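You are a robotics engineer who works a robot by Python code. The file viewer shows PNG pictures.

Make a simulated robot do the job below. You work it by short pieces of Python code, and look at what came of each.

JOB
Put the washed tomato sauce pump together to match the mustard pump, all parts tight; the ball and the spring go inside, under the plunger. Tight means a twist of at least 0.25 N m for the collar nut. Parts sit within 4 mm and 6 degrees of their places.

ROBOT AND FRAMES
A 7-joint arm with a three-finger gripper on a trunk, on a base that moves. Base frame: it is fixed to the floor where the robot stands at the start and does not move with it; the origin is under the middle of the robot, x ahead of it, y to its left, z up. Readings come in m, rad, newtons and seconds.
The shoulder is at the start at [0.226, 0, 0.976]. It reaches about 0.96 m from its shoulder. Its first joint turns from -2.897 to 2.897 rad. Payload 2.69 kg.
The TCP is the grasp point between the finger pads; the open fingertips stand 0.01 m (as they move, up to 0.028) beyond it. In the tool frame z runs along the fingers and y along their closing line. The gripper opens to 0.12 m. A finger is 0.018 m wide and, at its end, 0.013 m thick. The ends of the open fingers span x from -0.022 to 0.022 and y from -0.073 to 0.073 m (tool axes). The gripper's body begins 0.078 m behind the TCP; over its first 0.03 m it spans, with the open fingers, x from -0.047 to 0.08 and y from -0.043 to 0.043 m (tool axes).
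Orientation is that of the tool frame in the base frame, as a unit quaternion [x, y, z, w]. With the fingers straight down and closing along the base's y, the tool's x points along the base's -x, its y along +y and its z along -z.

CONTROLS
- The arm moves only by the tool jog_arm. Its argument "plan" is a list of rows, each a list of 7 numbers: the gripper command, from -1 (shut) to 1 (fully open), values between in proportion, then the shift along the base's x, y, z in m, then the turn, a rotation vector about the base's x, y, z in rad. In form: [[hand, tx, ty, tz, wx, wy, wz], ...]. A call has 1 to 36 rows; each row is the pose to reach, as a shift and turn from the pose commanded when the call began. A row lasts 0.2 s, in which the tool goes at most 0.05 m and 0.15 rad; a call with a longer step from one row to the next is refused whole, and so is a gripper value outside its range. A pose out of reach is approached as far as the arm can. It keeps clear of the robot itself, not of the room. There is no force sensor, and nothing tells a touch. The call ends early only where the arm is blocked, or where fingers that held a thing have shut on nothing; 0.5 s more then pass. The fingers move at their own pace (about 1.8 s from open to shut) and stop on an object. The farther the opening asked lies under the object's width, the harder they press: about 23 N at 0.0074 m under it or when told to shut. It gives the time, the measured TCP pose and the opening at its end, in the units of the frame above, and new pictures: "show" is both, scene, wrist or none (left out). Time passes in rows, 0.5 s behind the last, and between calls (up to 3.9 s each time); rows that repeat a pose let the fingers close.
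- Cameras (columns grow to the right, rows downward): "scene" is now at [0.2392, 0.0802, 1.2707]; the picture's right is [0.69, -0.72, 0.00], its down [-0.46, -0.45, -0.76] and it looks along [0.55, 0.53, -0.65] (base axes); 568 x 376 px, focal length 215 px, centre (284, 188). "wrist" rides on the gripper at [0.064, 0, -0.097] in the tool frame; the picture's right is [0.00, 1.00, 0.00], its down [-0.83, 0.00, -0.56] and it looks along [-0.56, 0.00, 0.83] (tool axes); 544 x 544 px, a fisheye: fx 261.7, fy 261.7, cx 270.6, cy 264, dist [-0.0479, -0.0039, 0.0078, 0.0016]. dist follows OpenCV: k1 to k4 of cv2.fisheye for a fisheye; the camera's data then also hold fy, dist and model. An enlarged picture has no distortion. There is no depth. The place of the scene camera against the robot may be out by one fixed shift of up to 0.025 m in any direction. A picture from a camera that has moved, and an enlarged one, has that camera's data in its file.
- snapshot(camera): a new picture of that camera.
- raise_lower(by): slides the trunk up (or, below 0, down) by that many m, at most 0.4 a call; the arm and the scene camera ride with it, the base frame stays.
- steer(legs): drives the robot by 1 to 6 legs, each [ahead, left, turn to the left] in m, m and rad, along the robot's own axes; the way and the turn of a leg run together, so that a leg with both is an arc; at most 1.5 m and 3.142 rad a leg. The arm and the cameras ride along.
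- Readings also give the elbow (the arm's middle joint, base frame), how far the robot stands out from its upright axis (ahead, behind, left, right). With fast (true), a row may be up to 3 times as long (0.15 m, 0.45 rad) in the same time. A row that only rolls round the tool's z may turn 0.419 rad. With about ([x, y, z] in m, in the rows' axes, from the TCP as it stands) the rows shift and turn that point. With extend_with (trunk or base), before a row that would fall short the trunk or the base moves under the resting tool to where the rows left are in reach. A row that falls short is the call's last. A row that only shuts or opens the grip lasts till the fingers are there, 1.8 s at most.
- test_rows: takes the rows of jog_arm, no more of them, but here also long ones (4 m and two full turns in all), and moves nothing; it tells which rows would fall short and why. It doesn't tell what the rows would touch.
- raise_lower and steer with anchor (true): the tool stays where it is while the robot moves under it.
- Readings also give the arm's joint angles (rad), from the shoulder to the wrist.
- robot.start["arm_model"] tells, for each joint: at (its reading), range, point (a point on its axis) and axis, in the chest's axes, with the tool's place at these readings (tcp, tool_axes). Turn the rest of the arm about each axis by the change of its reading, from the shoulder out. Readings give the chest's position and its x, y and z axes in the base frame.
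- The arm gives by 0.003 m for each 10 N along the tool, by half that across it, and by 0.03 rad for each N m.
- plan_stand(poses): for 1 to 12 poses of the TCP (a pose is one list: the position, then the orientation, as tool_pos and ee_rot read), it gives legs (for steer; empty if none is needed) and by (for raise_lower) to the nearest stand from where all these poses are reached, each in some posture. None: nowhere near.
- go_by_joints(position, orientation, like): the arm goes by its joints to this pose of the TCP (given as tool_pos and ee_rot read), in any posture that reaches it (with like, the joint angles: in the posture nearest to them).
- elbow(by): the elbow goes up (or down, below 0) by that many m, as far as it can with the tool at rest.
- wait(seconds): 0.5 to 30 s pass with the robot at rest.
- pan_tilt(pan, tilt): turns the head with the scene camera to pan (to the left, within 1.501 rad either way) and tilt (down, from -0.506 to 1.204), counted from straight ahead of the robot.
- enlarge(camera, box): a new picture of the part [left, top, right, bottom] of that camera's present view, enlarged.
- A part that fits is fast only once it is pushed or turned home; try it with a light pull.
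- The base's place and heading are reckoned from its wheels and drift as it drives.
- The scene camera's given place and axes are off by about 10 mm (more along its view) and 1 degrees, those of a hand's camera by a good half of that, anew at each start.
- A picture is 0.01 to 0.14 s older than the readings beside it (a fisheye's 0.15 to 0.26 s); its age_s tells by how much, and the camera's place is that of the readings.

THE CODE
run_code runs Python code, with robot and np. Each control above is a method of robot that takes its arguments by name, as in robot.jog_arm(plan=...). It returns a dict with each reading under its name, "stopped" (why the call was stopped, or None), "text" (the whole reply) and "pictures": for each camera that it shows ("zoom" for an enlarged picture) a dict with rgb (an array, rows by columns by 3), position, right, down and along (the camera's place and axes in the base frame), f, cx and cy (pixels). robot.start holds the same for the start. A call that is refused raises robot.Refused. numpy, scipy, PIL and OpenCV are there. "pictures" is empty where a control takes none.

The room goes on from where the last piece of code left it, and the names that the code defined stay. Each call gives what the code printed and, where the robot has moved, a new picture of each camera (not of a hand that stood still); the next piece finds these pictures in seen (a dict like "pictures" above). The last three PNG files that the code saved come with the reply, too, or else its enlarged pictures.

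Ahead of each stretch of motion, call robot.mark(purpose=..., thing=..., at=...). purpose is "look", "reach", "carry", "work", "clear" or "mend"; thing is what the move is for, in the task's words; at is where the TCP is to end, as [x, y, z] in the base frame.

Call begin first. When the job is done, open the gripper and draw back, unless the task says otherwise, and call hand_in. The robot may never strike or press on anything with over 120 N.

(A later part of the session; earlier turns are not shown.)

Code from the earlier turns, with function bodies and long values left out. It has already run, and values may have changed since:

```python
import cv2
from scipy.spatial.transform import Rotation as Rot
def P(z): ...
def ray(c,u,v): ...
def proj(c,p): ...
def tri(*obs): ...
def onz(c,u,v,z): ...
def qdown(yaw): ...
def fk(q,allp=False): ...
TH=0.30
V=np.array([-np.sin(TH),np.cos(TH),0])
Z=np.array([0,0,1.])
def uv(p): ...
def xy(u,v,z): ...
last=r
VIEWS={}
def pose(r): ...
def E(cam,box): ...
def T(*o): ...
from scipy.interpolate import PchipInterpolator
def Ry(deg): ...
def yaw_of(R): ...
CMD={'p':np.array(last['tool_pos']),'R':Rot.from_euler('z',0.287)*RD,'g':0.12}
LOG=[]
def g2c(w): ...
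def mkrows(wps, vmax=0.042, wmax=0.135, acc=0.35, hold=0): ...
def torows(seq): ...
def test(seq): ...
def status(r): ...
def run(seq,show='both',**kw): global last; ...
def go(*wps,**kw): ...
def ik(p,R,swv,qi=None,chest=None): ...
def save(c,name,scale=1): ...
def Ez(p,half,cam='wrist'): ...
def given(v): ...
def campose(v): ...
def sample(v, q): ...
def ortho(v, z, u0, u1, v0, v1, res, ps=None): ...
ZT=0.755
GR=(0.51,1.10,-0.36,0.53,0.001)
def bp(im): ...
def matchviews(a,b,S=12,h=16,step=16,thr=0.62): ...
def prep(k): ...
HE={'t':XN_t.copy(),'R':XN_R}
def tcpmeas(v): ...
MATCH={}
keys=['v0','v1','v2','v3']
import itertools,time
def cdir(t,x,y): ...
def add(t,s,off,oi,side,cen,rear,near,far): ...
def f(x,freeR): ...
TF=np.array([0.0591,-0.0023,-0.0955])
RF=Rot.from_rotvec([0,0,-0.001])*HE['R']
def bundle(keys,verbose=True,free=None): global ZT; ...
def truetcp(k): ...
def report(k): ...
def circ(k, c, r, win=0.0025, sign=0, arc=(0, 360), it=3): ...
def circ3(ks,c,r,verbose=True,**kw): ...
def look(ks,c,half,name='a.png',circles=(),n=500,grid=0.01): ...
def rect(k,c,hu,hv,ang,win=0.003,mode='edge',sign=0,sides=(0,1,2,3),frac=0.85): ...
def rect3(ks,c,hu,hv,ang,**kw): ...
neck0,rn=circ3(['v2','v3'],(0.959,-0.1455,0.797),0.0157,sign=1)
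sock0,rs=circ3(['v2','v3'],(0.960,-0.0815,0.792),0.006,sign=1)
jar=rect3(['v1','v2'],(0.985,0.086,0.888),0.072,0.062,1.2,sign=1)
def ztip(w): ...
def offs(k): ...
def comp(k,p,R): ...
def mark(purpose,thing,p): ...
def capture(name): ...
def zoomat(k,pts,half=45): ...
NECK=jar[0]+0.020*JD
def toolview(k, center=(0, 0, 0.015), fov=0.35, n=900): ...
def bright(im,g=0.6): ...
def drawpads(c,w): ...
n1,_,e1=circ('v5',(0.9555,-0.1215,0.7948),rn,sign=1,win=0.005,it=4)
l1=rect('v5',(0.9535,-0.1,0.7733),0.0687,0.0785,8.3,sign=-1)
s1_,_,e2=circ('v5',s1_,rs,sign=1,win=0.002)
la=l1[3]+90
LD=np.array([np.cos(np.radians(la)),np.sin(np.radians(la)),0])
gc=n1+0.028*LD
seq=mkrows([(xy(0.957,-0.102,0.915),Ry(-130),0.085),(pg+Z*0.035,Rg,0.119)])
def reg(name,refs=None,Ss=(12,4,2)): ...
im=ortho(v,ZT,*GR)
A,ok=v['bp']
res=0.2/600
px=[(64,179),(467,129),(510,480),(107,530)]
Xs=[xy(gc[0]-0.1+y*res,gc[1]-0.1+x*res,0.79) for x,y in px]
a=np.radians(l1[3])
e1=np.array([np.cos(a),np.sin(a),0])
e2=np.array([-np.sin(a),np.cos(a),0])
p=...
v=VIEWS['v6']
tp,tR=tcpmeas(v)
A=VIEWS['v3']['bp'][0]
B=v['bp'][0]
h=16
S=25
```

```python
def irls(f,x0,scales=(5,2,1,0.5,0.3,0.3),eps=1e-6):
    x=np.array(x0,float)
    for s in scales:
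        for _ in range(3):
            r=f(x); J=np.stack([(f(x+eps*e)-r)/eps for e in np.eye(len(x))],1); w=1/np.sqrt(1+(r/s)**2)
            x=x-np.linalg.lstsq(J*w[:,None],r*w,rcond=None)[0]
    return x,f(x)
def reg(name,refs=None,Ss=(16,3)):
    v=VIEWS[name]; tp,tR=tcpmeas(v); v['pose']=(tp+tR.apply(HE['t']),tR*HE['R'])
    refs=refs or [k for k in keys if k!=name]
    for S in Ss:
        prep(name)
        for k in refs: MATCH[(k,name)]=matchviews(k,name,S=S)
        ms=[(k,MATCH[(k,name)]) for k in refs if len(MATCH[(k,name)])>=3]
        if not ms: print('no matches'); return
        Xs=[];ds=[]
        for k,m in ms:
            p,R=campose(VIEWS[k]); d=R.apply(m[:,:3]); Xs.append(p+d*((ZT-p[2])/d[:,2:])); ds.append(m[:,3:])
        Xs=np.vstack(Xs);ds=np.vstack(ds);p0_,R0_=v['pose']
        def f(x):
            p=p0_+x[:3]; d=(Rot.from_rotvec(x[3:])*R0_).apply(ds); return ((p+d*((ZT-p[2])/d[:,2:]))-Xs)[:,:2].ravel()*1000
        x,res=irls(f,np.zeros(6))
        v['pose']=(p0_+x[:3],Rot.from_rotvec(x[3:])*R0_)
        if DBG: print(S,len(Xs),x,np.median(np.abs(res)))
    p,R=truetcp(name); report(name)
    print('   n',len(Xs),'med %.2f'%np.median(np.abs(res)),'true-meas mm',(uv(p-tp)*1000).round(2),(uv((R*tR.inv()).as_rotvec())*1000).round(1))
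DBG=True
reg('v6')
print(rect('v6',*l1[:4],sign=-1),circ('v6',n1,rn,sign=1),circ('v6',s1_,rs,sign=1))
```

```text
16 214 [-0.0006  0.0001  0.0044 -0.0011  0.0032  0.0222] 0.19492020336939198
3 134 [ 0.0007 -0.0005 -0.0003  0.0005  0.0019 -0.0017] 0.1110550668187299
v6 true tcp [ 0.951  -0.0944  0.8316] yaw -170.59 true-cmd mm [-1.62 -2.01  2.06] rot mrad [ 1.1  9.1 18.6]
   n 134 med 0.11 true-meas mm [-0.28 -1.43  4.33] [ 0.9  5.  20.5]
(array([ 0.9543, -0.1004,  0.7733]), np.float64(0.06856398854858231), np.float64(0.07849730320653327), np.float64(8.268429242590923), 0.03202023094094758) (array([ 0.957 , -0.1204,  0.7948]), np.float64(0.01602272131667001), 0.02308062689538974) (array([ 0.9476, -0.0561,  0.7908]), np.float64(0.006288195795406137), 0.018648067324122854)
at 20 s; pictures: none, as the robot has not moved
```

```python
DBG=False
def mkrows(wps,vmax=0.042,wmax=0.135,up=(0.3,0.65),dn=(0.03,0.2,0.45,0.75),hold=0,start=None):
    st=start or (CMD['p'],CMD['R'],CMD['g'])
    ps=[st[0]];Rs=[st[1]];gs=[st[2]]
    for p,R,g in wps:
        ps.append(np.array(p,float) if p is not None else ps[-1]);Rs.append(R if R is not None else Rs[-1]);gs.append(g if g is not None else gs[-1])
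    d=[max(np.linalg.norm(ps[i+1]-ps[i])/vmax,(Rs[i+1]*Rs[i].inv()).magnitude()/wmax,1e-3) for i in range(len(wps))]
    s=np.r_[0,np.cumsum(d)]
    fp=PchipInterpolator(s,np.array(ps),axis=0)
    ang=np.r_[0,np.cumsum([(Rs[i+1]*Rs[i].inv()).magnitude()+1e-9 for i in range(len(wps))])]; fa=PchipInterpolator(s,ang)
    def fR(x):
        i=min(np.searchsorted(s,x,side='right')-1,len(d)-1); a=float(np.clip((fa(x)-ang[i])/(ang[i+1]-ang[i]),0,1))
        return Rot.from_rotvec((Rs[i+1]*Rs[i].inv()).as_rotvec()*a)*Rs[i]
    xs=np.linspace(0,s[-1],400); PP=fp(xs); RR=[fR(x) for x in xs]
    dl=np.array([max(np.linalg.norm(PP[i+1]-PP[i])/vmax,(RR[i+1]*RR[i].inv()).magnitude()/wmax,1e-9) for i in range(399)])
    L=np.r_[0,np.cumsum(dl)]; n=1
    while True:
        sp=np.array([min(up[k] if k<len(up) else 1,dn[n-1-k] if n-1-k<len(dn) else 1) for k in range(n)])
        if sp.sum()>=L[-1]: break
        n+=1
    tt=np.interp(np.cumsum(sp)/sp.sum()*L[-1],L,xs)
    out=[(fp(x),fR(x),float(np.interp(x,s,gs))) for x in tt]
    return out+[out[-1]]*hold
gc=np.array([0.9568,-0.1202,0])+0.028*LD
p=xy(gc[0]+0.0013,gc[1]+0.0008,0.7945+0.0008); R=Ry(la-270)
mark('mend','lid',p)
r=run(mkrows([(p,R,0.112)],vmax=0.03)+[(p,R,0.0)])
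v=capture('v7'); reg('v7')
print(rect('v7',*l1[:4],sign=-1),circ('v7',n1,rn,sign=1),circ('v7',s1_,rs,sign=1))
save(toolview('v7',fov=0.8,n=700),'a.png')
mark('carry','lid',xy(NECK[0]-0.028,NECK[1],0.913))
r=go((p+Z*0.03,None,None),vmax=0.015)
v=capture('v8'); reg('v8')
save(toolview('v8',fov=0.8,n=700),'b.png')
```

```text
t 22.2 stopped None tcp [ 0.9529 -0.0911  0.7945] err mm [-1.0942  0.6134 -0.8   ] roterr [-0.0021 -0.0018  0.0003] yaw -171.6 grip 0.0954
  q [1.028, 1.646, -1.67, 1.442, -1.485, 1.482, 0.248] elbow [ 0.6061 -0.1959  1.0612] chest [0.295  0.0983 1.0355]
v7 true tcp [ 0.953  -0.0917  0.7956] yaw -171.80 true-cmd mm [-1.07  0.04  0.28] rot mrad [-2.1 -0.5 -2.5]
   n 28 med 0.06 true-meas mm [ 0.07 -0.49  0.89] [-0.   1.5 -2.4]
(array([ 0.9546, -0.0999,  0.7733]), np.float64(0.06900626413781792), np.float64(0.07914830043641954), np.float64(8.290715647918669), 0.03252148024895235) (array([ 0.9569, -0.1201,  0.7948]), np.float64(0.016215647357919194), 0.02291471109209034) (array([ 0.9475, -0.0551,  0.7908]), np.float64(0.006349996949113938), 0.0031519036542220456)
t 23.6 stopped None tcp [ 0.9524 -0.0918  0.8242] err mm [-1.6172 -0.0622 -1.1   ] roterr [-0.0021 -0.0018  0.0003] yaw -171.6 grip 0.095
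  q [1.03, 1.686, -1.637, 1.44, -1.45, 1.52, 0.244] elbow [ 0.6041 -0.1963  1.071 ] chest [0.2952 0.0983 1.0354]
v8 true tcp [ 0.9518 -0.0927  0.8229] yaw -171.87 true-cmd mm [-2.26 -0.98 -2.43] rot mrad [-2.   3.6 -3.7]
   n 67 med 0.09 true-meas mm [-1.04 -1.23 -2.03] [ 0.6  6.2 -3.1]
at 24 s; pictures: scene, wrist, a.png, b.png
```

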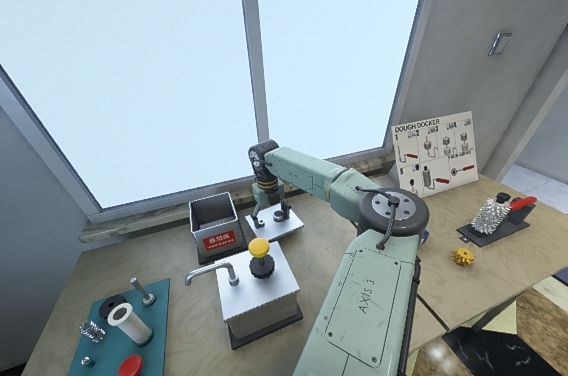

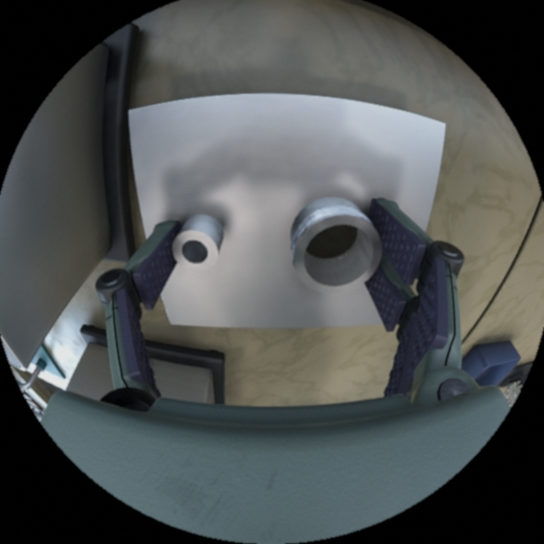

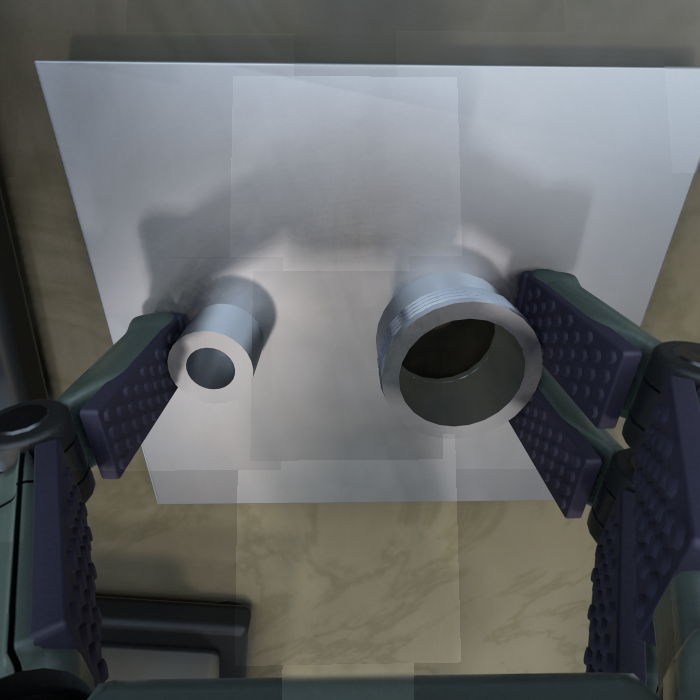

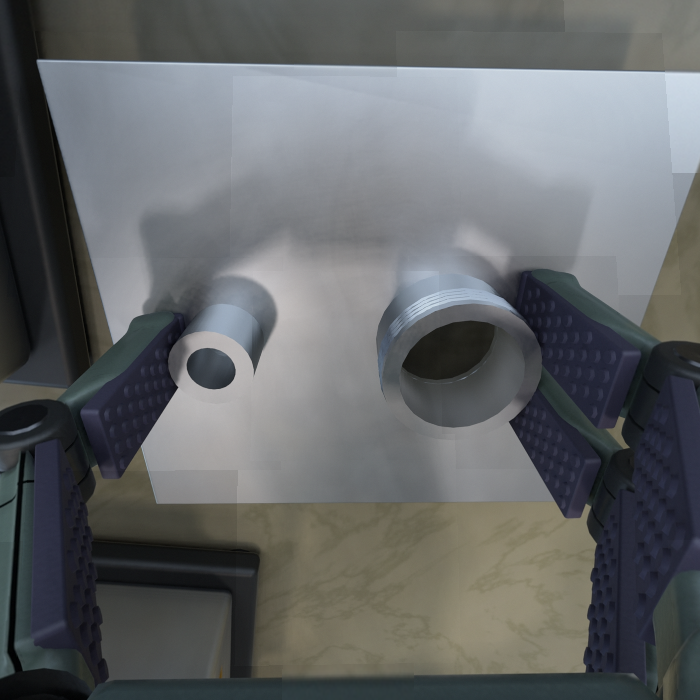

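```python
def edgefit(k,pts,nrm,T0,win=0.002,sign=0,frame='tool',free=(0,1,2,3,4,5),verbose=True):
    # pts,nrm: model edge points and outward normals (object frame); T0=(p,R) of object in tool (or world) frame
    v=VIEWS[k]; cp,cR=(HE['t'],HE['R']) if frame=='tool' else campose(v); p,R=T0; sign=np.broadcast_to(sign,len(pts)); free=list(free)
    for n in range(3):
        X=R.apply(pts)+p;N=R.apply(nrm); G=X[:,None]+np.linspace(-win,win,81)[None,:,None]*N[:,None]
        im=sample(v,(G-cp)@cR.as_matrix()).astype('f4'); g=np.gradient(cv2.GaussianBlur(im,(0,0),sigmaX=max(1,0.00012/(2*win/80)),sigmaY=0.01),axis=1)
        sc=np.where(sign[:,None]==0,np.linalg.norm(g,axis=2),sign[:,None]*g.sum(2)); j=sc[:,3:-3].argmax(1)+3; Y=G[np.arange(len(pts)),j]
        Tn=R.apply(np.cross([0,0,1.],nrm)); pn=np.cross(Y-cp,Tn); pn/=np.linalg.norm(pn,axis=1)[:,None]
        def full(y): x=np.zeros(6);x[free]=y;return x
        def f(y): x=full(y); return (((Rot.from_rotvec(x[3:])*R).apply(pts)+p+x[:3]-cp)*pn).sum(1)*1000
        y,res=irls(f,np.zeros(len(free)),scales=(1,0.3,0.1)); x=full(y); p=p+x[:3];R=Rot.from_rotvec(x[3:])*R; win=max(win*0.5,0.0007)
    return p,R,float(np.median(np.abs(res)))
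def ring(c,r,n=40,arc=(0,360)):
    a=np.radians(np.linspace(*arc,n,endpoint=False)); N=np.stack([np.cos(a),np.sin(a),0*a],1); return np.array(c)+r*N,N
# lid model: origin at top centre, x to the front (socket), z up
pts=[];nr=[];sg=[]
for nn,h,l in (((1,0,0),0.0785,0.0685),((-1,0,0),0.0785,0.0685),((0,1,0),0.0685,0.0785),((0,-1,0),0.0685,0.0785)):
    nn=np.array(nn,float);tt=np.cross(Z,nn)
    for s in np.linspace(-0.95,0.95,30): pts.append(nn*h+tt*l*s);nr.append(nn);sg.append(-1)
for c,r_ in (((-0.02,0,0.0215),0.016),((0.045,0,0.0175),0.0063)):
    a_,b_=ring(c,r_,30); pts+=list(a_);nr+=list(b_);sg+=[1]*30
LIDM=(np.array(pts),np.array(nr));LIDS=np.array(sg)
def Rz(deg): return Rot.from_euler('z',TH+np.radians(deg))
tp,tR=truetcp('v7'); T0=(tR.inv().apply(xy(0.9543,-0.1,0.7733)-tp),tR.inv()*Rz(98.3))
for k in ('v7','v8'):
    lp,lR,e=edgefit(k,*LIDM,T0,sign=LIDS); print(k,lp,(lR*T0[1].inv()).as_rotvec(),e)
LIDP=xy(jar[0][0],jar[0][1],0.8908);LIDR=Rz(181.15)
Rt=LIDR*lR.inv(); pt=LIDP-Rt.apply(lp); print(uv(pt),yaw_of(Rt))
p0=CMD['p']; off=xy(-0.0015,0.0005,-0.0015)
mark('carry','lid',pt)
seq=mkrows([(p0+Z*0.085,None,None),(p0+Z*0.125+V*0.012,Ry(-168),None),(xy(0.965,-0.01,0.962),Ry(-130),None),(xy(0.976,0.07,0.952),Ry(-96),None),(pt-off+Z*0.022,Rt,None)],vmax=0.028,wmax=0.12)
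print(len(seq),test(seq)); r=run(seq)
v=capture('v9'); reg('v9')
lp,lR,e=edgefit('v9',*LIDM,(lp,lR),sign=LIDS,win=0.003); print(lp,(lR*T0[1].inv()).as_rotvec(),e)
tp,tR=truetcp('v9'); print('lid - target mm',uv(tp+tR.apply(lp)-LIDP)*1000,uv((tR*lR*LIDR.inv()).as_rotvec()))
save(Ez(xy(0.985,0.085,0.89),36,'scene'),'a.png')
```

```text
v7 [0.0008 0.0083 0.0212] [0.0029 0.0053 0.0007] 0.07116131239062393
v8 [0.0003 0.0084 0.0214] [0.0061 0.0065 0.0087] 0.07279795849302571
[0.9766 0.0845 0.9121] -88.45530046397035
20 every row is in reach
t 28.0 stopped None tcp [0.9784 0.0834 0.9357] err mm [ 0.3553 -0.6176  0.0832] roterr [ 0.0014  0.0048 -0.0044] yaw -88.7 grip 0.095
  q [0.723, 1.784, -1.466, 1.395, -1.384, 1.71, -0.911] elbow [ 0.6779 -0.1142  1.113 ] chest [0.2953 0.0984 1.0354]
v9 true tcp [0.9765 0.0837 0.9357] yaw -88.85 true-cmd mm [-1.56 -0.27  0.07] rot mrad [ 0.3 -1.4 -6.8]
   n 160 med 0.22 true-meas mm [-1.    0.69 -0.36] [-1.2 -6.1 -2.9]
[0.0003 0.0084 0.0214] [0.0002 0.0053 0.006 ] 0.06141481365568285
lid - target mm [ 0.0151 -0.8916 23.6001] [-0.0008 -0.0073 -0.004 ]
at 28 s; pictures: scene, wrist, a.png
```

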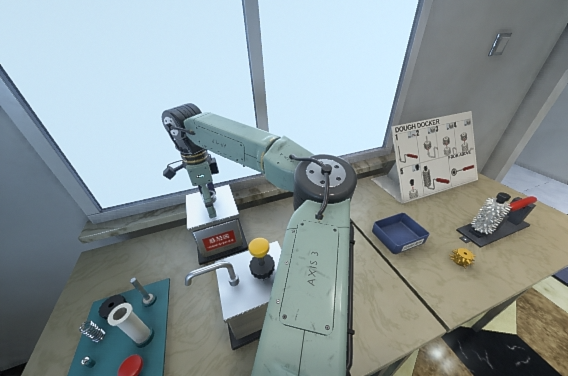

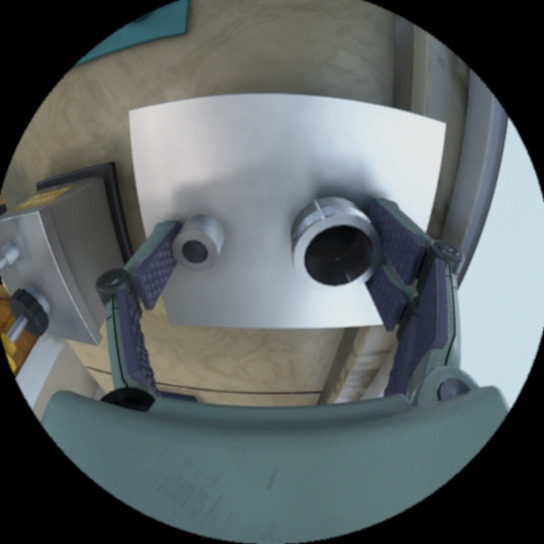

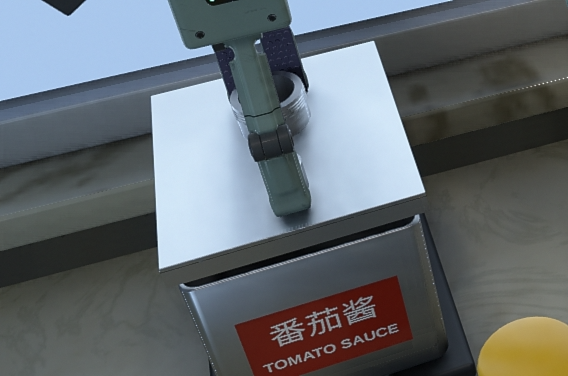

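```python
LOOSE={'v1':2.5,'v2':2.5,'v3':2.5,'v5':8,'v6':10}
KF=[0.0]
def bundle(keys,verbose=True,fitf=False):
    global ZT
    base=[campose(VIEWS[k]) for k in keys]; tm=[tcpmeas(VIEWS[k]) for k in keys]; idx={k:i for i,k in enumerate(keys)}
    prs=[(idx[a],idx[b],m[::max(1,len(m)//60)]) for (a,b),m in MATCH.items() if a in idx and b in idx and len(m)>=5]
    def un(x): return [(base[i][0]+x[8+6*i:11+6*i],Rot.from_rotvec(x[11+6*i:14+6*i])*base[i][1]) for i in range(len(keys))]
    def f(x,parts=False):
        C=un(x); z=x[0]; t=TF+x[1:4]; Rx=Rot.from_rotvec(x[4:7])*RF; res=[];pri=[x[1:4]/0.0003,np.r_[x[4:7]/0.002,x[7]/(0.02 if fitf else 1e-5)]]
        Ms=[c[1].as_matrix()*[1+x[7],1+x[7],1] for c in C]
        for i,j,m in prs:
            da=m[:,:3]@Ms[i].T;db=m[:,3:]@Ms[j].T
            e=(C[i][0]+da*((z-C[i][0][2])/da[:,2:]))-(C[j][0]+db*((z-C[j][0][2])/db[:,2:]))
            sc=np.mean([c[0][2] for c in C])-z
            res.append(e[:,:2]/0.0003*(SC0/sc))
        for k,(p,R),(tp,tR) in zip(keys,C,tm):
            Rt=R*Rx.inv(); L=LOOSE.get(k,1); pri+= [(p-Rt.apply(t)-tp)/0.0006/L,(Rt*tR.inv()).as_rotvec()/0.002/L]
        if parts: return res,pri
        return np.concatenate([r.ravel() for r in res]),np.concatenate(pri)
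    SC0=np.mean([c[0][2] for c in base])-ZT
    x=np.r_[ZT,HE['t']-TF,(HE['R']*RF.inv()).as_rotvec(),0,np.zeros(6*len(keys))]
    for it in range(10):
        a,b=f(x); r=np.r_[a,b]
        if it%4==0: J=np.stack([(np.concatenate(f(x+1e-6*e))-r)/1e-6 for e in np.eye(len(x))],1)
        w=np.r_[0.6/np.sqrt(1+a**2),np.ones(len(b))]; Jw=J*w[:,None]
        x=x-np.linalg.solve(Jw.T@Jw,Jw.T@(r*w))
    res,pri=f(x,True)
    print('ZT %.4f'%x[0],'t',TF+x[1:4],'dR',x[4:7],'kf',x[7],'med',np.median(np.abs(np.concatenate(res)))*0.3)
    if verbose:
        for i,k in enumerate(keys): L=LOOSE.get(k,1); print(k,uv(pri[2+2*i]*0.6*L).round(2),uv(pri[3+2*i]*2*L).round(2))
    if not fitf:
        ZT=x[0];HE['t']=TF+x[1:4];HE['R']=Rot.from_rotvec(x[4:7])*RF
        for k,c in zip(keys,un(x)): VIEWS[k]['pose']=c
def rematch(ks,S=3):
    for k in ks: prep(k)
    MATCH.clear()
    for a,b in itertools.combinations(ks,2): MATCH[(a,b)]=matchviews(a,b,S=S)
allk=['v0','v1','v2','v3','v4','v5','v6','v7','v8','v9']
rematch(allk); bundle(allk,fitf=True); bundle(allk)
jar=rect3(['v1','v2'],*jar,sign=1)
LIDP=xy(jar[0][0],jar[0][1],jar[0][2]+0.0022);LIDR=Rz(180+jar[3])
lp,lR,e=edgefit('v9',*LIDM,(lp,lR),sign=LIDS)
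tp,tR=truetcp('v9'); print('lid - target mm',uv(tp+tR.apply(lp)-LIDP)*1000,uv((tR*lR*LIDR.inv()).as_rotvec())); report('v9')
```

```text
ZT 0.7595 t [ 0.0592 -0.0022 -0.0955] dR [-0.001  -0.0015  0.0002] kf 0.00032934972227139346 med 0.11176479808832177
v0 [-0.09 -0.36  0.78] [-0.02 -0.82  0.38]
v1 [2.09 0.08 0.41] [-0.14  0.94  0.96]
v2 [0.33 0.39 0.35] [3.07 5.55 4.87]
v3 [ 0.32 -0.01  0.34] [ 1.53  0.89 -0.09]
v4 [-0.26  0.58  0.35] [1.21 0.   0.41]
v5 [-1.08 -1.82 -0.66] [ -0.49   0.84 -14.86]
v6 [ 0.26 -0.76  4.84] [ 1.25  2.09 23.64]
v7 [ 0.01 -0.14  0.36] [0.44 1.68 0.09]
v8 [-0.25 -0.43 -1.32] [1.03 3.07 0.34]
v9 [ 0.16  0.32 -0.37] [ 1.01 -3.56 -2.49]
ZT 0.7595 t [ 0.0592 -0.0022 -0.0955] dR [-0.001  -0.0017  0.0002] kf 9.649759653995292e-08 med 0.11153969183143891
v0 [-0.08 -0.38  0.78] [-0.08 -0.8   0.32]
v1 [2.07 0.08 0.42] [-0.21  0.96  0.92]
v2 [0.31 0.43 0.35] [3.02 5.61 4.84]
v3 [0.32 0.02 0.34] [ 1.48  0.94 -0.1 ]
v4 [-0.28  0.58  0.35] [1.17 0.03 0.4 ]
v5 [-1.1  -1.77 -0.66] [ -0.56   0.9  -14.87]
v6 [ 0.27 -0.77  4.84] [ 1.18  2.12 23.65]
v7 [ 0.01 -0.16  0.35] [0.37 1.7  0.1 ]
v8 [-0.24 -0.45 -1.33] [0.96 3.09 0.35]
v9 [ 0.17  0.36 -0.37] [ 0.96 -3.53 -2.5 ]
c [0.9861 0.085  0.889 ] size 0.14479029294926654 0.1241625714304456 ang [np.float64(1.11), np.float64(1.21)] res [ 0.05  0.08 -0.15 -0.15 -0.05 -0.08  0.15  0.15] [0.14, 0.04]
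lid - target mm [ 0.3501 -1.304  23.3272] [-0.0004 -0.0056 -0.0046]
v9 true tcp [0.9777 0.0834 0.9357] yaw -88.82 true-cmd mm [-0.39 -0.6   0.07] rot mrad [ 2.4  1.3 -6.4]
at 28 s; pictures: none, as the robot has not moved
```

```python
keys=['v0','v1','v2','v3','v5','v9']
for k in keys: prep(k)
p=CMD['p']+xy(-0.0003,0.0011,0); R=Rot.from_rotvec(xy(0,0.004,0.0035))*CMD['R']
r=go((p-Z*0.008,R,None),(p-Z*0.0238,R,None),vmax=0.009)
v=capture('v10'); reg('v10')
lp2,lR2,e=edgefit('v10',*LIDM,(lp,lR),sign=LIDS,win=0.003); print(lp2,(lR2*lR.inv()).as_rotvec(),e)
tp,tR=truetcp('v10'); print('lid - target mm',uv(tp+tR.apply(lp2)-LIDP)*1000,uv((tR*lR2*LIDR.inv()).as_rotvec()))
save(Ez(xy(0.985,0.085,0.89),36,'scene'),'a.png')
ml=rect3(['v1','v2'],(0.7255,0.017,0.891),0.0685,0.0785,0,sign=-1,win=0.005)
look(['v1','v2','v9'],(0.7255,0.017,0.891),0.1,'b.png')
```

```text
t 29.4 stopped None tcp [0.977  0.0847 0.9136] err mm [-0.8279 -0.4214  1.7832] roterr [ 0.001  -0.002   0.0005] yaw -88.2 grip 0.095
  q [0.728, 1.756, -1.489, 1.419, -1.405, 1.681, -0.908] elbow [ 0.6801 -0.117   1.1046] chest [0.2949 0.0983 1.0356]
v10 true tcp [0.9772 0.0854 0.9143] yaw -88.15 true-cmd mm [-0.6   0.34  2.44] rot mrad [-0.2  1.1  1.8]
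   n 956 med 0.08 true-meas mm [0.64 1.04 0.41] [-1.5  1.9  1.2]
[0.0002 0.0086 0.0213] [0.0005 0.0061 0.0003] 0.0737166842513428
lid - target mm [-0.2461  0.766   1.8341] [ 0.0032 -0.0012  0.0069]
c [0.7215 0.0169 0.8903] size 0.1366572455446209 0.15711362835657328 ang [np.float64(0.75), np.float64(0.7)] res [-0.06 -0.06 -0.3  -0.65  0.06  0.06  0.3   0.65] [0.28, 0.09]
at 29 s; pictures: scene, wrist, a.png, b.png
```

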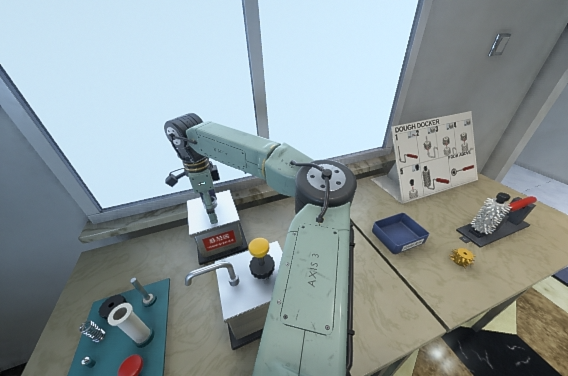

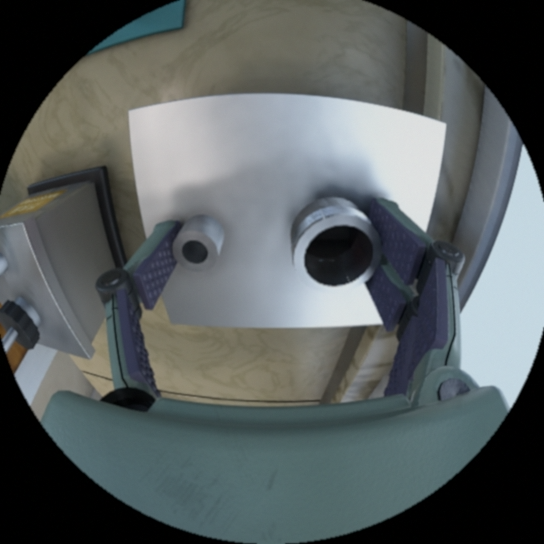

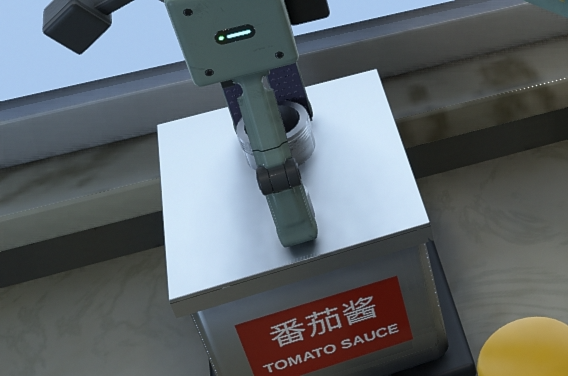

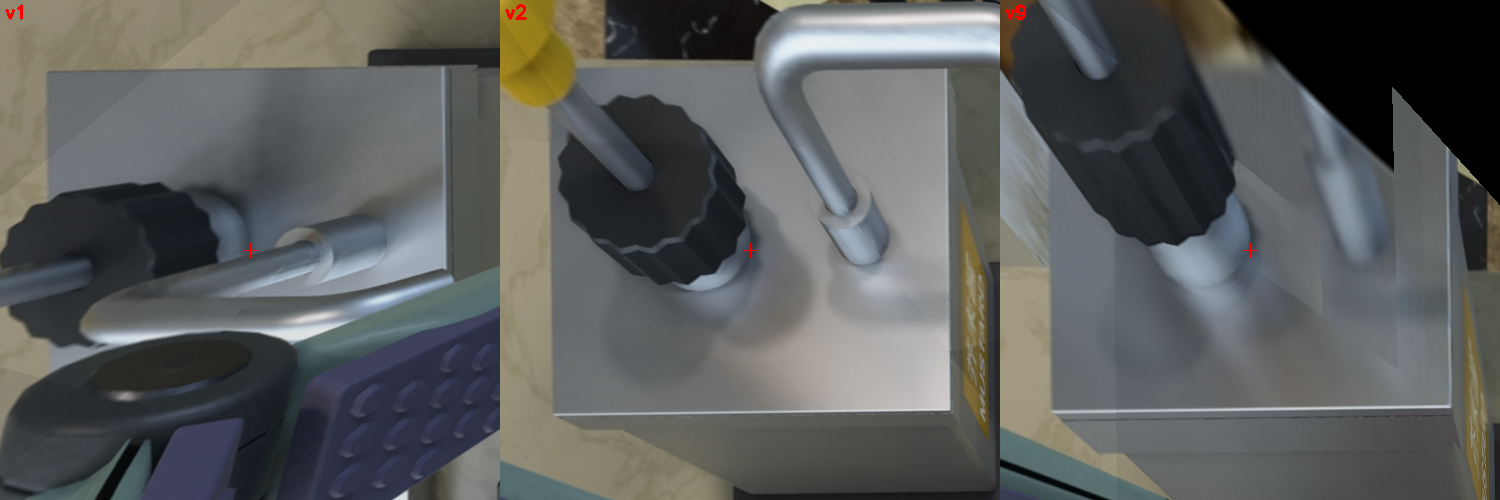

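```python
r=go((CMD['p']+xy(0,-0.0004,-0.0035),None,None),vmax=0.008,dn=(0.1,0.5))
v=capture('v11'); reg('v11')
lp2,lR2,e=edgefit('v11',*LIDM,(lp,lR),sign=LIDS,win=0.003); print(lp2,(lR2*lR.inv()).as_rotvec(),e)
tp,tR=truetcp('v11'); print('lid - target mm',uv(tp+tR.apply(lp2)-LIDP)*1000,uv((tR*lR2*LIDR.inv()).as_rotvec()))
cyl,rc=circ3(['v0','v1'],(0.7445,0.288,0.885),0.0123,sign=1)
_=circ3(['v0','v1'],cyl,0.0205,sign=-1,arc=(-110,60))
plu,rp=circ3(['v0','v1'],(0.835,0.287,0.867),0.005,sign=-1)
nut,rnut=circ3(['v0','v1'],(0.8475,0.3715,0.785),0.0065,sign=1)
look(['v0','v1'],(0.728,0.39,0.787),0.025,'a.png',[0.007])
look(['v0','v1'],(0.785,0.39,0.825),0.03,'b.png',[0.011])
look(['v0','v1'],(0.665,0.31,0.79),0.06,'c.png',[0.021])
```

```text
t 30.1 stopped None tcp [0.9767 0.0845 0.9134] err mm [-1.078  -0.1533  5.0832] roterr [0.003  0.0021 0.0033] yaw -88.1 grip 0.095
  q [0.728, 1.754, -1.489, 1.417, -1.405, 1.681, -0.909] elbow [ 0.6832 -0.1147  1.106 ] chest [0.2946 0.0985 1.0357]
v11 true tcp [0.977  0.0854 0.9142] yaw -88.11 true-cmd mm [-0.81  0.73  5.86] rot mrad [0.4 1.6 2.4]
   n 964 med 0.08 true-meas mm [0.63 1.16 0.54] [-2.9  0.1  0.2]
[0.0002 0.0087 0.0211] [-0.0016  0.0061  0.0003] 0.05658727182904916
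lid - target mm [-0.4509  0.7762  1.9556] [ 0.0038 -0.0027  0.0074]
c [0.7442 0.2883 0.8865] D 24.50 res [-0.    0.   -0.07  0.   -0.    0.07] fit [0.1, 0.02]
c [0.7441 0.2884 0.8866] D 41.04 res [-0.01 -0.02  0.02  0.01  0.02 -0.02] fit [0.07, 0.04]
c [0.8344 0.2875 0.8672] D 10.16 res [-0.03 -0.04  0.03  0.03  0.04 -0.03] fit [0.11, 0.02]
c [0.8476 0.3717 0.7853] D 12.84 res [-0.02 -0.02 -0.12  0.02  0.02  0.12] fit [0.15, 0.06]
at 30 s; pictures: scene, wrist, a.png, b.png, c.png
```

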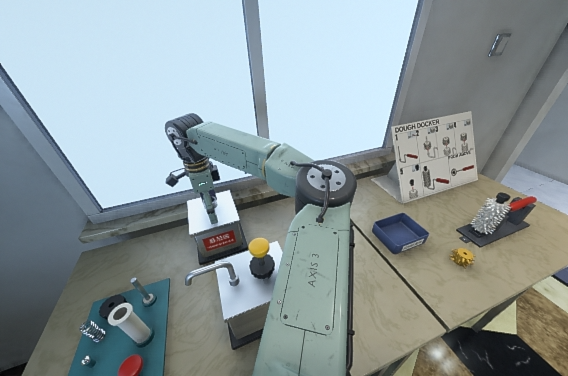

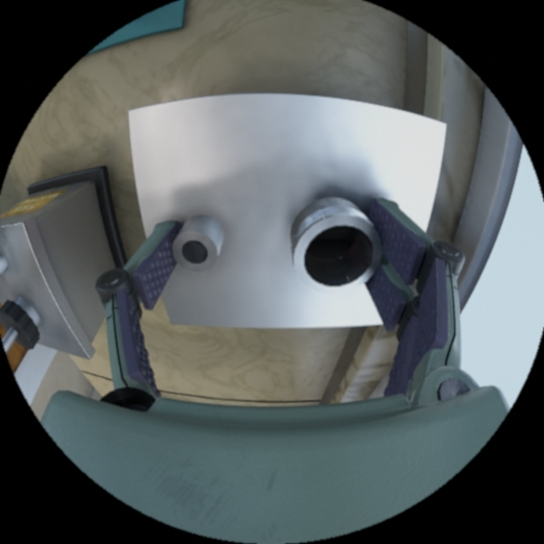

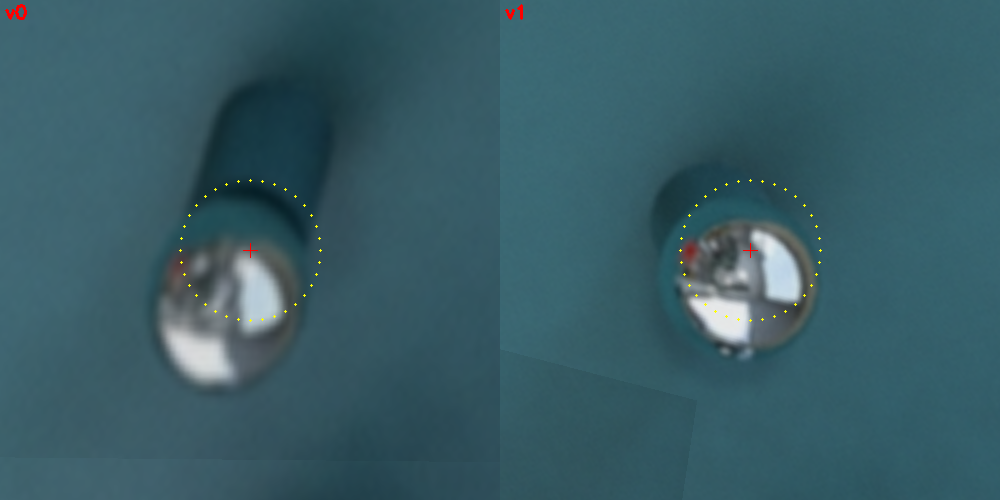

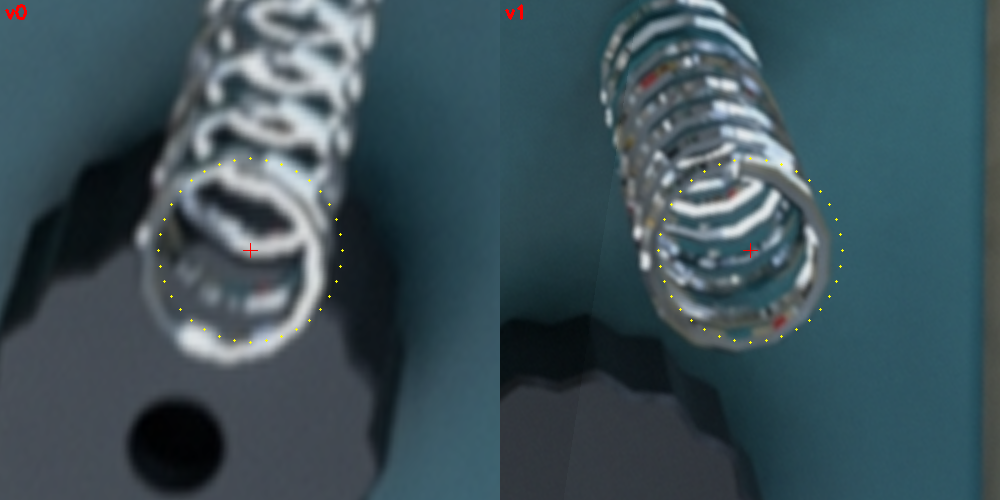

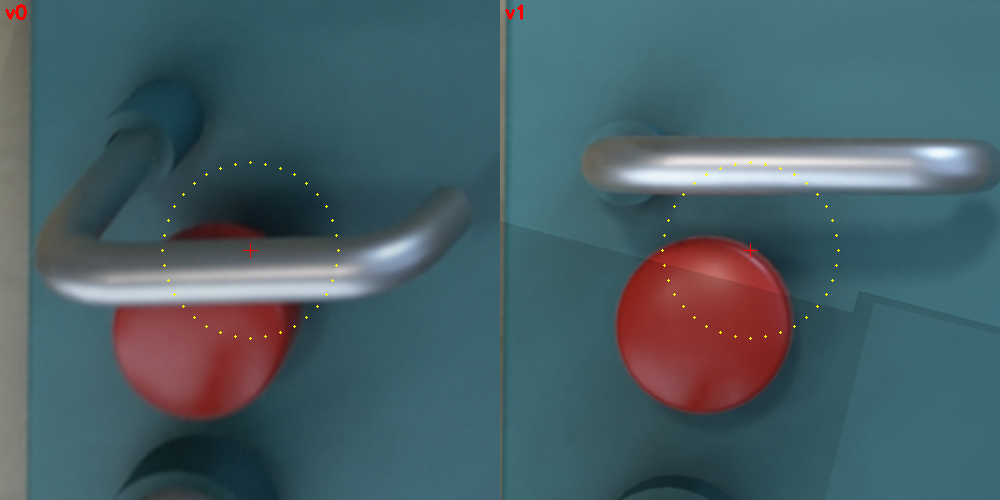

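```python
p0=CMD['p']; mark('clear','lid',p0+Z*0.05)
R=Ry(-88)
pc=xy(cyl[0],cyl[1],0.9065)
seq=[(p0+Z*0.004,CMD['R'],0.0),(p0+Z*0.004,CMD['R'],0.112)]
r=run(seq+mkrows([(p0+Z*0.04,None,0.112)],start=seq[-1],dn=(0.3,)))
v=capture('v12')
mark('reach','cylinder',pc)
r=go((xy(0.93,0.125,0.965),R,0.105),(xy(0.78,0.26,0.955),R,0.07),(pc+xy(0.0008,0,0.022),R,0.06))
v=capture('v13'); zoomat('v13',[cyl,plu,(0.68,0.3,0.79),(0.645,0.28,0.82),(1.0,0.085,0.91)]); reg('v13'); reg('v12')
print(circ('v13',cyl,rc,sign=1))
lpw,lRw,e=edgefit('v12',*LIDM,(LIDP+Z*0.002,LIDR),sign=LIDS,win=0.003,frame='world'); print(uv(lpw),uv((lRw*LIDR.inv()).as_rotvec()),e)
save(Ez(xy(0.744,0.288,0.84),36,'scene'),'a.png'); save(Ez(xy(0.985,0.085,0.89),36,'scene'),'b.png')
```

```text
t 32.0 stopped None tcp [0.9772 0.0854 0.9476] err mm [-0.5914  0.7429 -0.7168] roterr [0.0046 0.0033 0.0021] yaw -88.1 grip 0.1117
  q [0.717, 1.801, -1.454, 1.381, -1.368, 1.726, -0.923] elbow [ 0.6778 -0.1094  1.1212] chest [0.2952 0.0984 1.0355]
t 34.7 stopped None tcp [0.7446 0.2882 0.926 ] err mm [-0.3601 -0.1082 -2.5   ] roterr [-0.0008  0.0044  0.0005] yaw -88.0 grip 0.0612
  q [0.59, 1.868, -1.377, 2.103, -1.215, 1.585, -0.075] elbow [ 0.6985 -0.067   1.1455] chest [0.2952 0.0984 1.0353]
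v13 true tcp [0.7448 0.2881 0.9287] yaw -88.00 true-cmd mm [-0.22 -0.23  0.16] rot mrad [-4.6  3.1  0. ]
   n 661 med 0.11 true-meas mm [1.43 0.24 1.56] [-2.6 -0.6  1. ]
v12 true tcp [0.9773 0.0849 0.9487] yaw -88.10 true-cmd mm [-0.52  0.2   0.35] rot mrad [3.4 0.8 2.6]
   n 1219 med 0.08 true-meas mm [ 0.71 -0.49  0.73] [-1.4 -1.   0.8]
(array([0.7442, 0.2885, 0.8865]), np.float64(0.012372038579519162), 0.02283693037523349)
[0.9855 0.0857 0.8933] [ 0.0026 -0.0033  0.0062] 0.06279480705235693
at 35 s; pictures: scene, wrist, a.png, b.png
```

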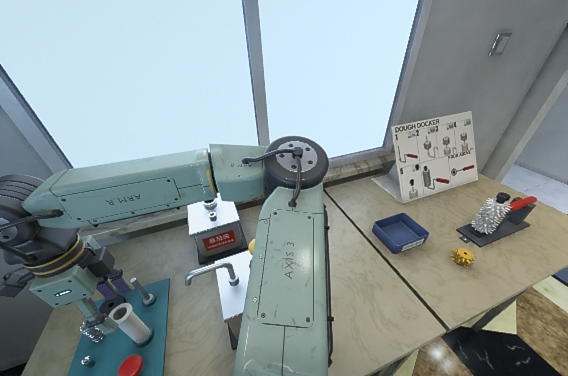

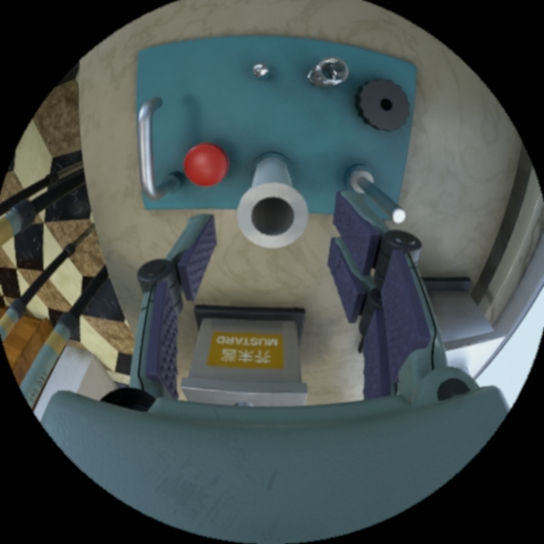

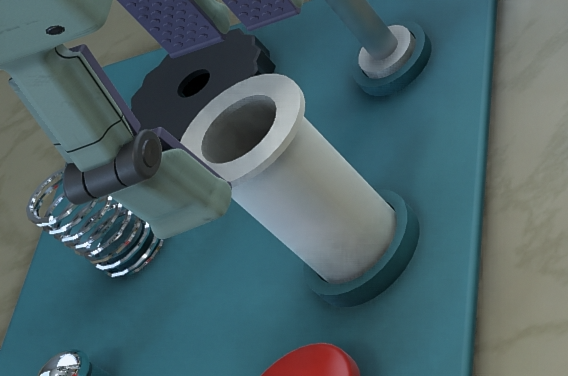

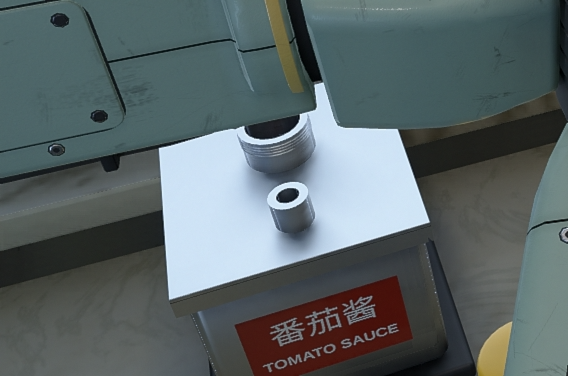

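```python
zoomat('v13',[(0.729,0.389,0.79),(0.785,0.388,0.81),(0.8476,0.3717,0.785),(0.645,0.35,0.84),(0.645,0.28,0.84),(0.835,0.2875,0.78),(0.744,0.288,0.78),(0.645,0.28,0.78)],half=35)
neck,rn=circ3(['v11','v12'],(1.0055,0.0862,0.9148),0.016,sign=1); sock,rs=circ3(['v11','v12'],(0.9405,0.0845,0.9108),0.0063,sign=1)
print(circ('v12',(1.0055,0.0862,0.9148),0.016,sign=1),circ('v12',(0.9405,0.0845,0.9108),0.0063,sign=1))
p=xy(cyl[0]+0.0003,cyl[1]+0.0002,0.9068); R=Rot.from_rotvec(xy(0.003,-0.002,0))*Ry(-88)
r=run(mkrows([(p,R,0.052)],vmax=0.025)+[(p,R,0.0)])
v=capture('v14'); zoomat('v14',[cyl,(0.744,0.30,0.78)]); reg('v14')
print(circ('v14',cyl,rc,sign=1))
save(drawpads(toolview('v14',(0,0,0.04),fov=0.35,n=800),last['grip_width']),'a.png')
look(['v0','v1','v13'],(0.744,0.288,0.775),0.03,'b.png',[0.015,0.02])
look(['v0','v1','v13'],(0.8344,0.2875,0.779),0.03,'c.png',[0.0115])
```

```text
c [1.0056 0.0861 0.9146] D 32.02 res [ 0.09  0.05  0.01 -0.09 -0.05 -0.01] fit [0.02, 0.02]
c [0.9404 0.084  0.9098] D 12.68 res [ 0.05 -0.02  0.   -0.05  0.02 -0.  ] fit [0.0, 0.02]
(array([1.0054, 0.0861, 0.9148]), np.float64(0.015979951188913433), 0.021504448446174607) (array([0.9406, 0.0845, 0.9108]), np.float64(0.006289704218835496), 0.01695236631658447)
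t 36.6 stopped None tcp [0.7429 0.2878 0.9052] err mm [-1.5591 -0.7248 -1.6   ] roterr [0.0042 0.0025 0.0005] yaw -88.0 grip 0.0392
  q [0.595, 1.843, -1.417, 2.129, -1.258, 1.548, -0.065] elbow [ 0.7002 -0.0729  1.1356] chest [0.295  0.0983 1.0353]
v14 true tcp [0.744  0.2884 0.9062] yaw -88.00 true-cmd mm [-0.48 -0.13 -0.6 ] rot mrad [0.2 2.6 0.1]
   n 633 med 0.11 true-meas mm [1.18 0.67 0.56] [-3.9  1.2  0.6]
(array([0.7448, 0.2884, 0.8865]), np.float64(0.012347605117917073), 0.038988232348873)
at 37 s; pictures: scene, wrist, a.png, b.png, c.png
```

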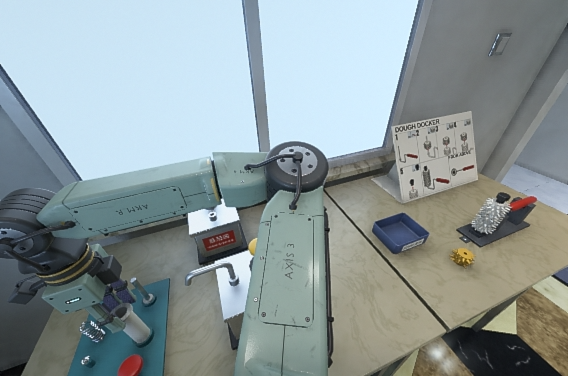

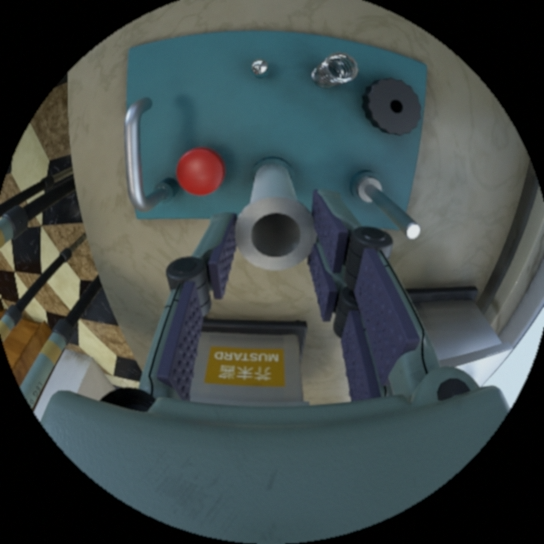

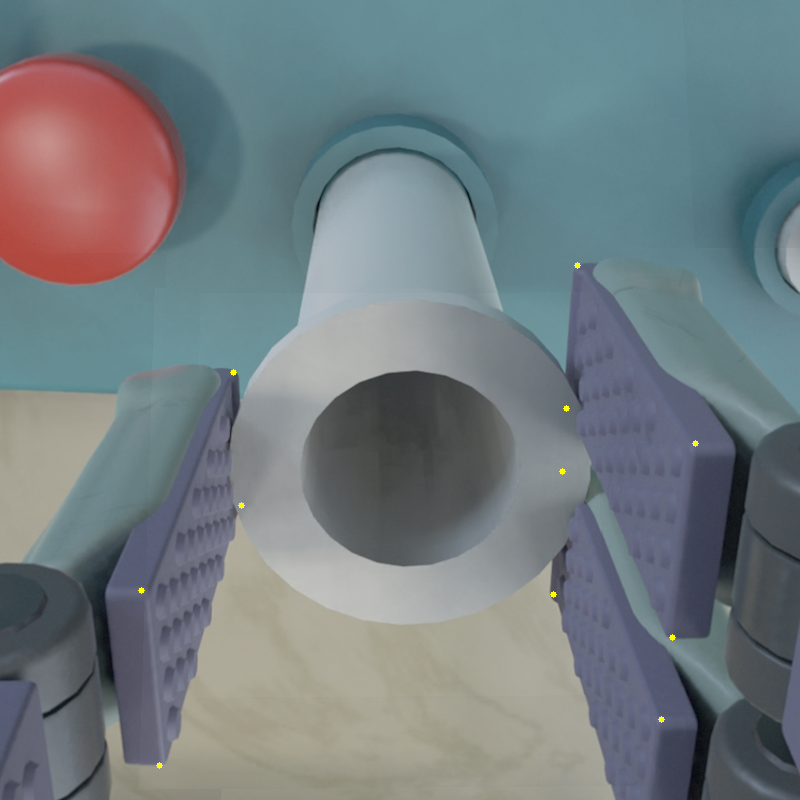

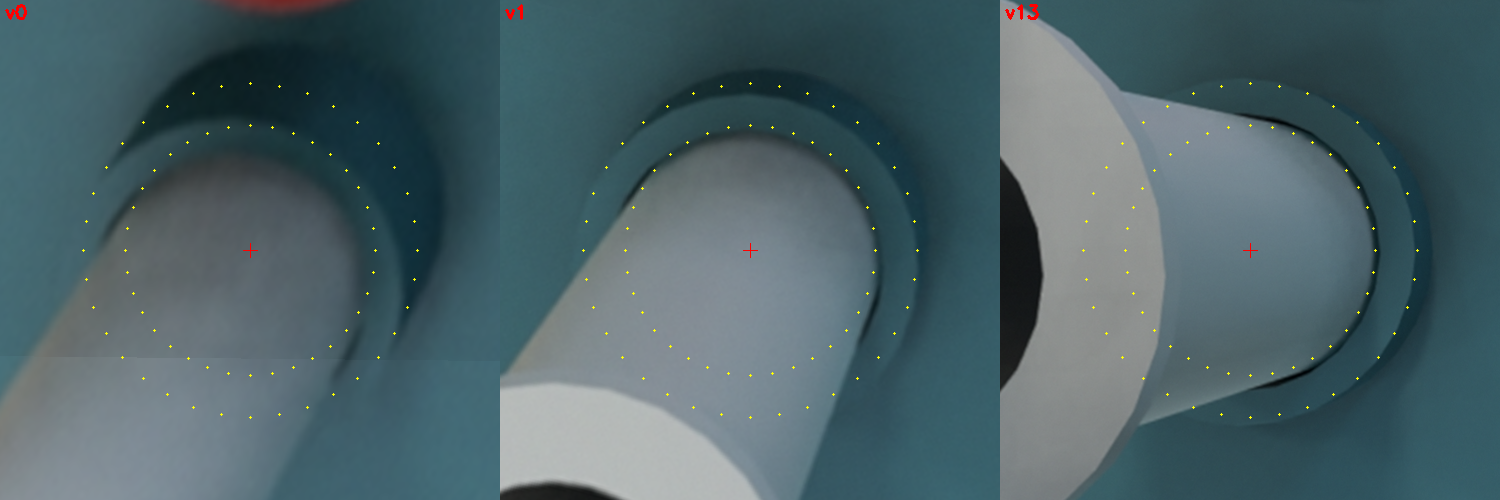

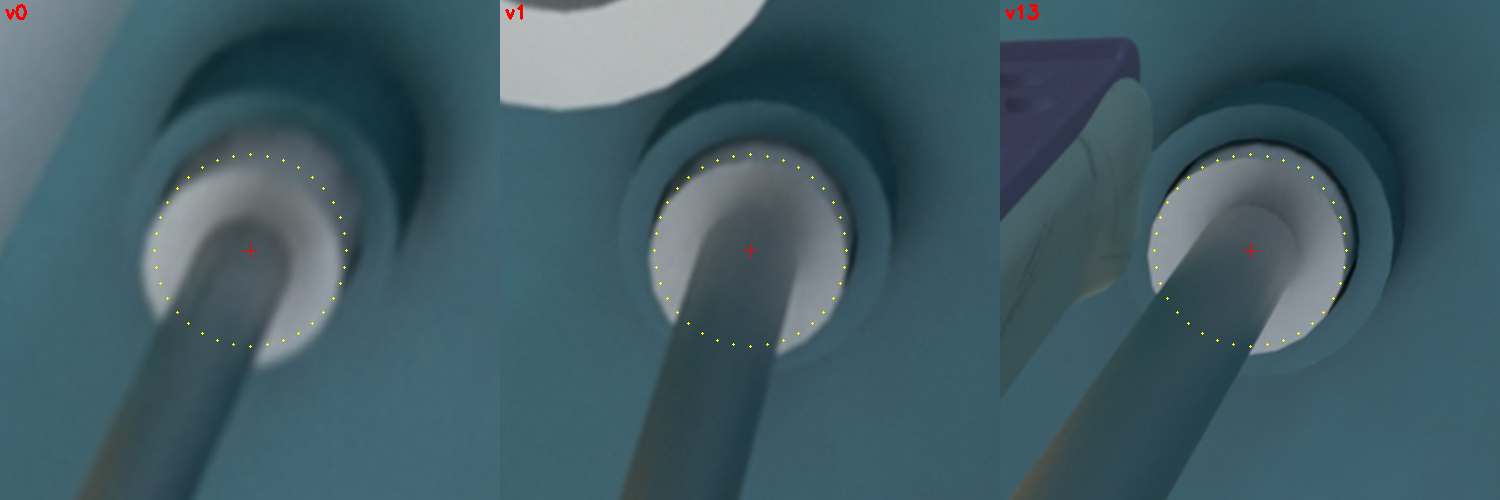

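```python
mat=rect3(['v0','v1','v13'],(0.745,0.339,0.765),0.146,0.095,-0.2,win=0.006)
LC=0.8865-mat[0][2]; print(LC)
NK=xy(1.0055,0.0861,0.9147)
p0=CMD['p']; ph=NK+Z*(0.010+LC+0.0197)
mark('carry','cylinder',NK+Z*0.029)
seq=mkrows([(p0+Z*0.035,None,None),(p0+Z*0.085+xy(0.005,-0.006,0),None,None),(xy(0.83,0.21,1.065),None,None),(xy(0.96,0.12,1.078),None,None),(ph,None,None)],vmax=0.03,up=(0.15,0.4,0.7))
print(len(seq),test(seq)); r=run(seq)
def zoomtool(k,pts,half=35):
    tp,tR=VIEWS[k]['tp'],VIEWS[k]['tR']; VIEWS[k].setdefault('pose',(tp+tR.apply(HE['t']),tR*HE['R'])); tp,tR=truetcp(k)
    zoomat(k,[uv(tp+tR.apply(x)) for x in pts],half)
v=capture('v15'); zoomtool('v15',[(0,0,0.02)],50); zoomtool('v15',[(0,0,0.14)],30); reg('v15')
save(toolview('v15',(0,0,0.07),fov=0.3,n=800),'a.png')
save(Ez(NK+Z*0.06,36,'scene'),'b.png')
```

```text
c [0.7445 0.3382 0.7652] size 0.2905044480175323 0.1894685515082849 ang [np.float64(-0.57), np.float64(-0.48), np.float64(-0.47)] res [-0.15 -0.39  0.47 -0.16  0.17  0.19 -0.19  0.05 -0.03  0.2  -0.28  0.12] [0.11, 0.04, 0.04]
0.12131433839394168
19 every row is in reach
t 40.7 stopped None tcp [1.0049 0.085  1.0643] err mm [-0.5902 -1.0736 -1.4143] roterr [0.0042 0.0025 0.0005] yaw -88.0 grip 0.0392
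  q [0.545, 1.925, -1.361, 1.004, -1.363, 1.929, -1.084] elbow [ 0.698  -0.0526  1.1664] chest [0.2952 0.0984 1.0353]
v15 true tcp [1.0044 0.0857 1.0659] yaw -88.00 true-cmd mm [-1.05 -0.4   0.22] rot mrad [2.4 3.9 0. ]
   n 1604 med 0.10 true-meas mm [-0.07  0.64  1.27] [-1.2  1.1  0.5]
at 41 s; pictures: scene, wrist, a.png, b.png
```

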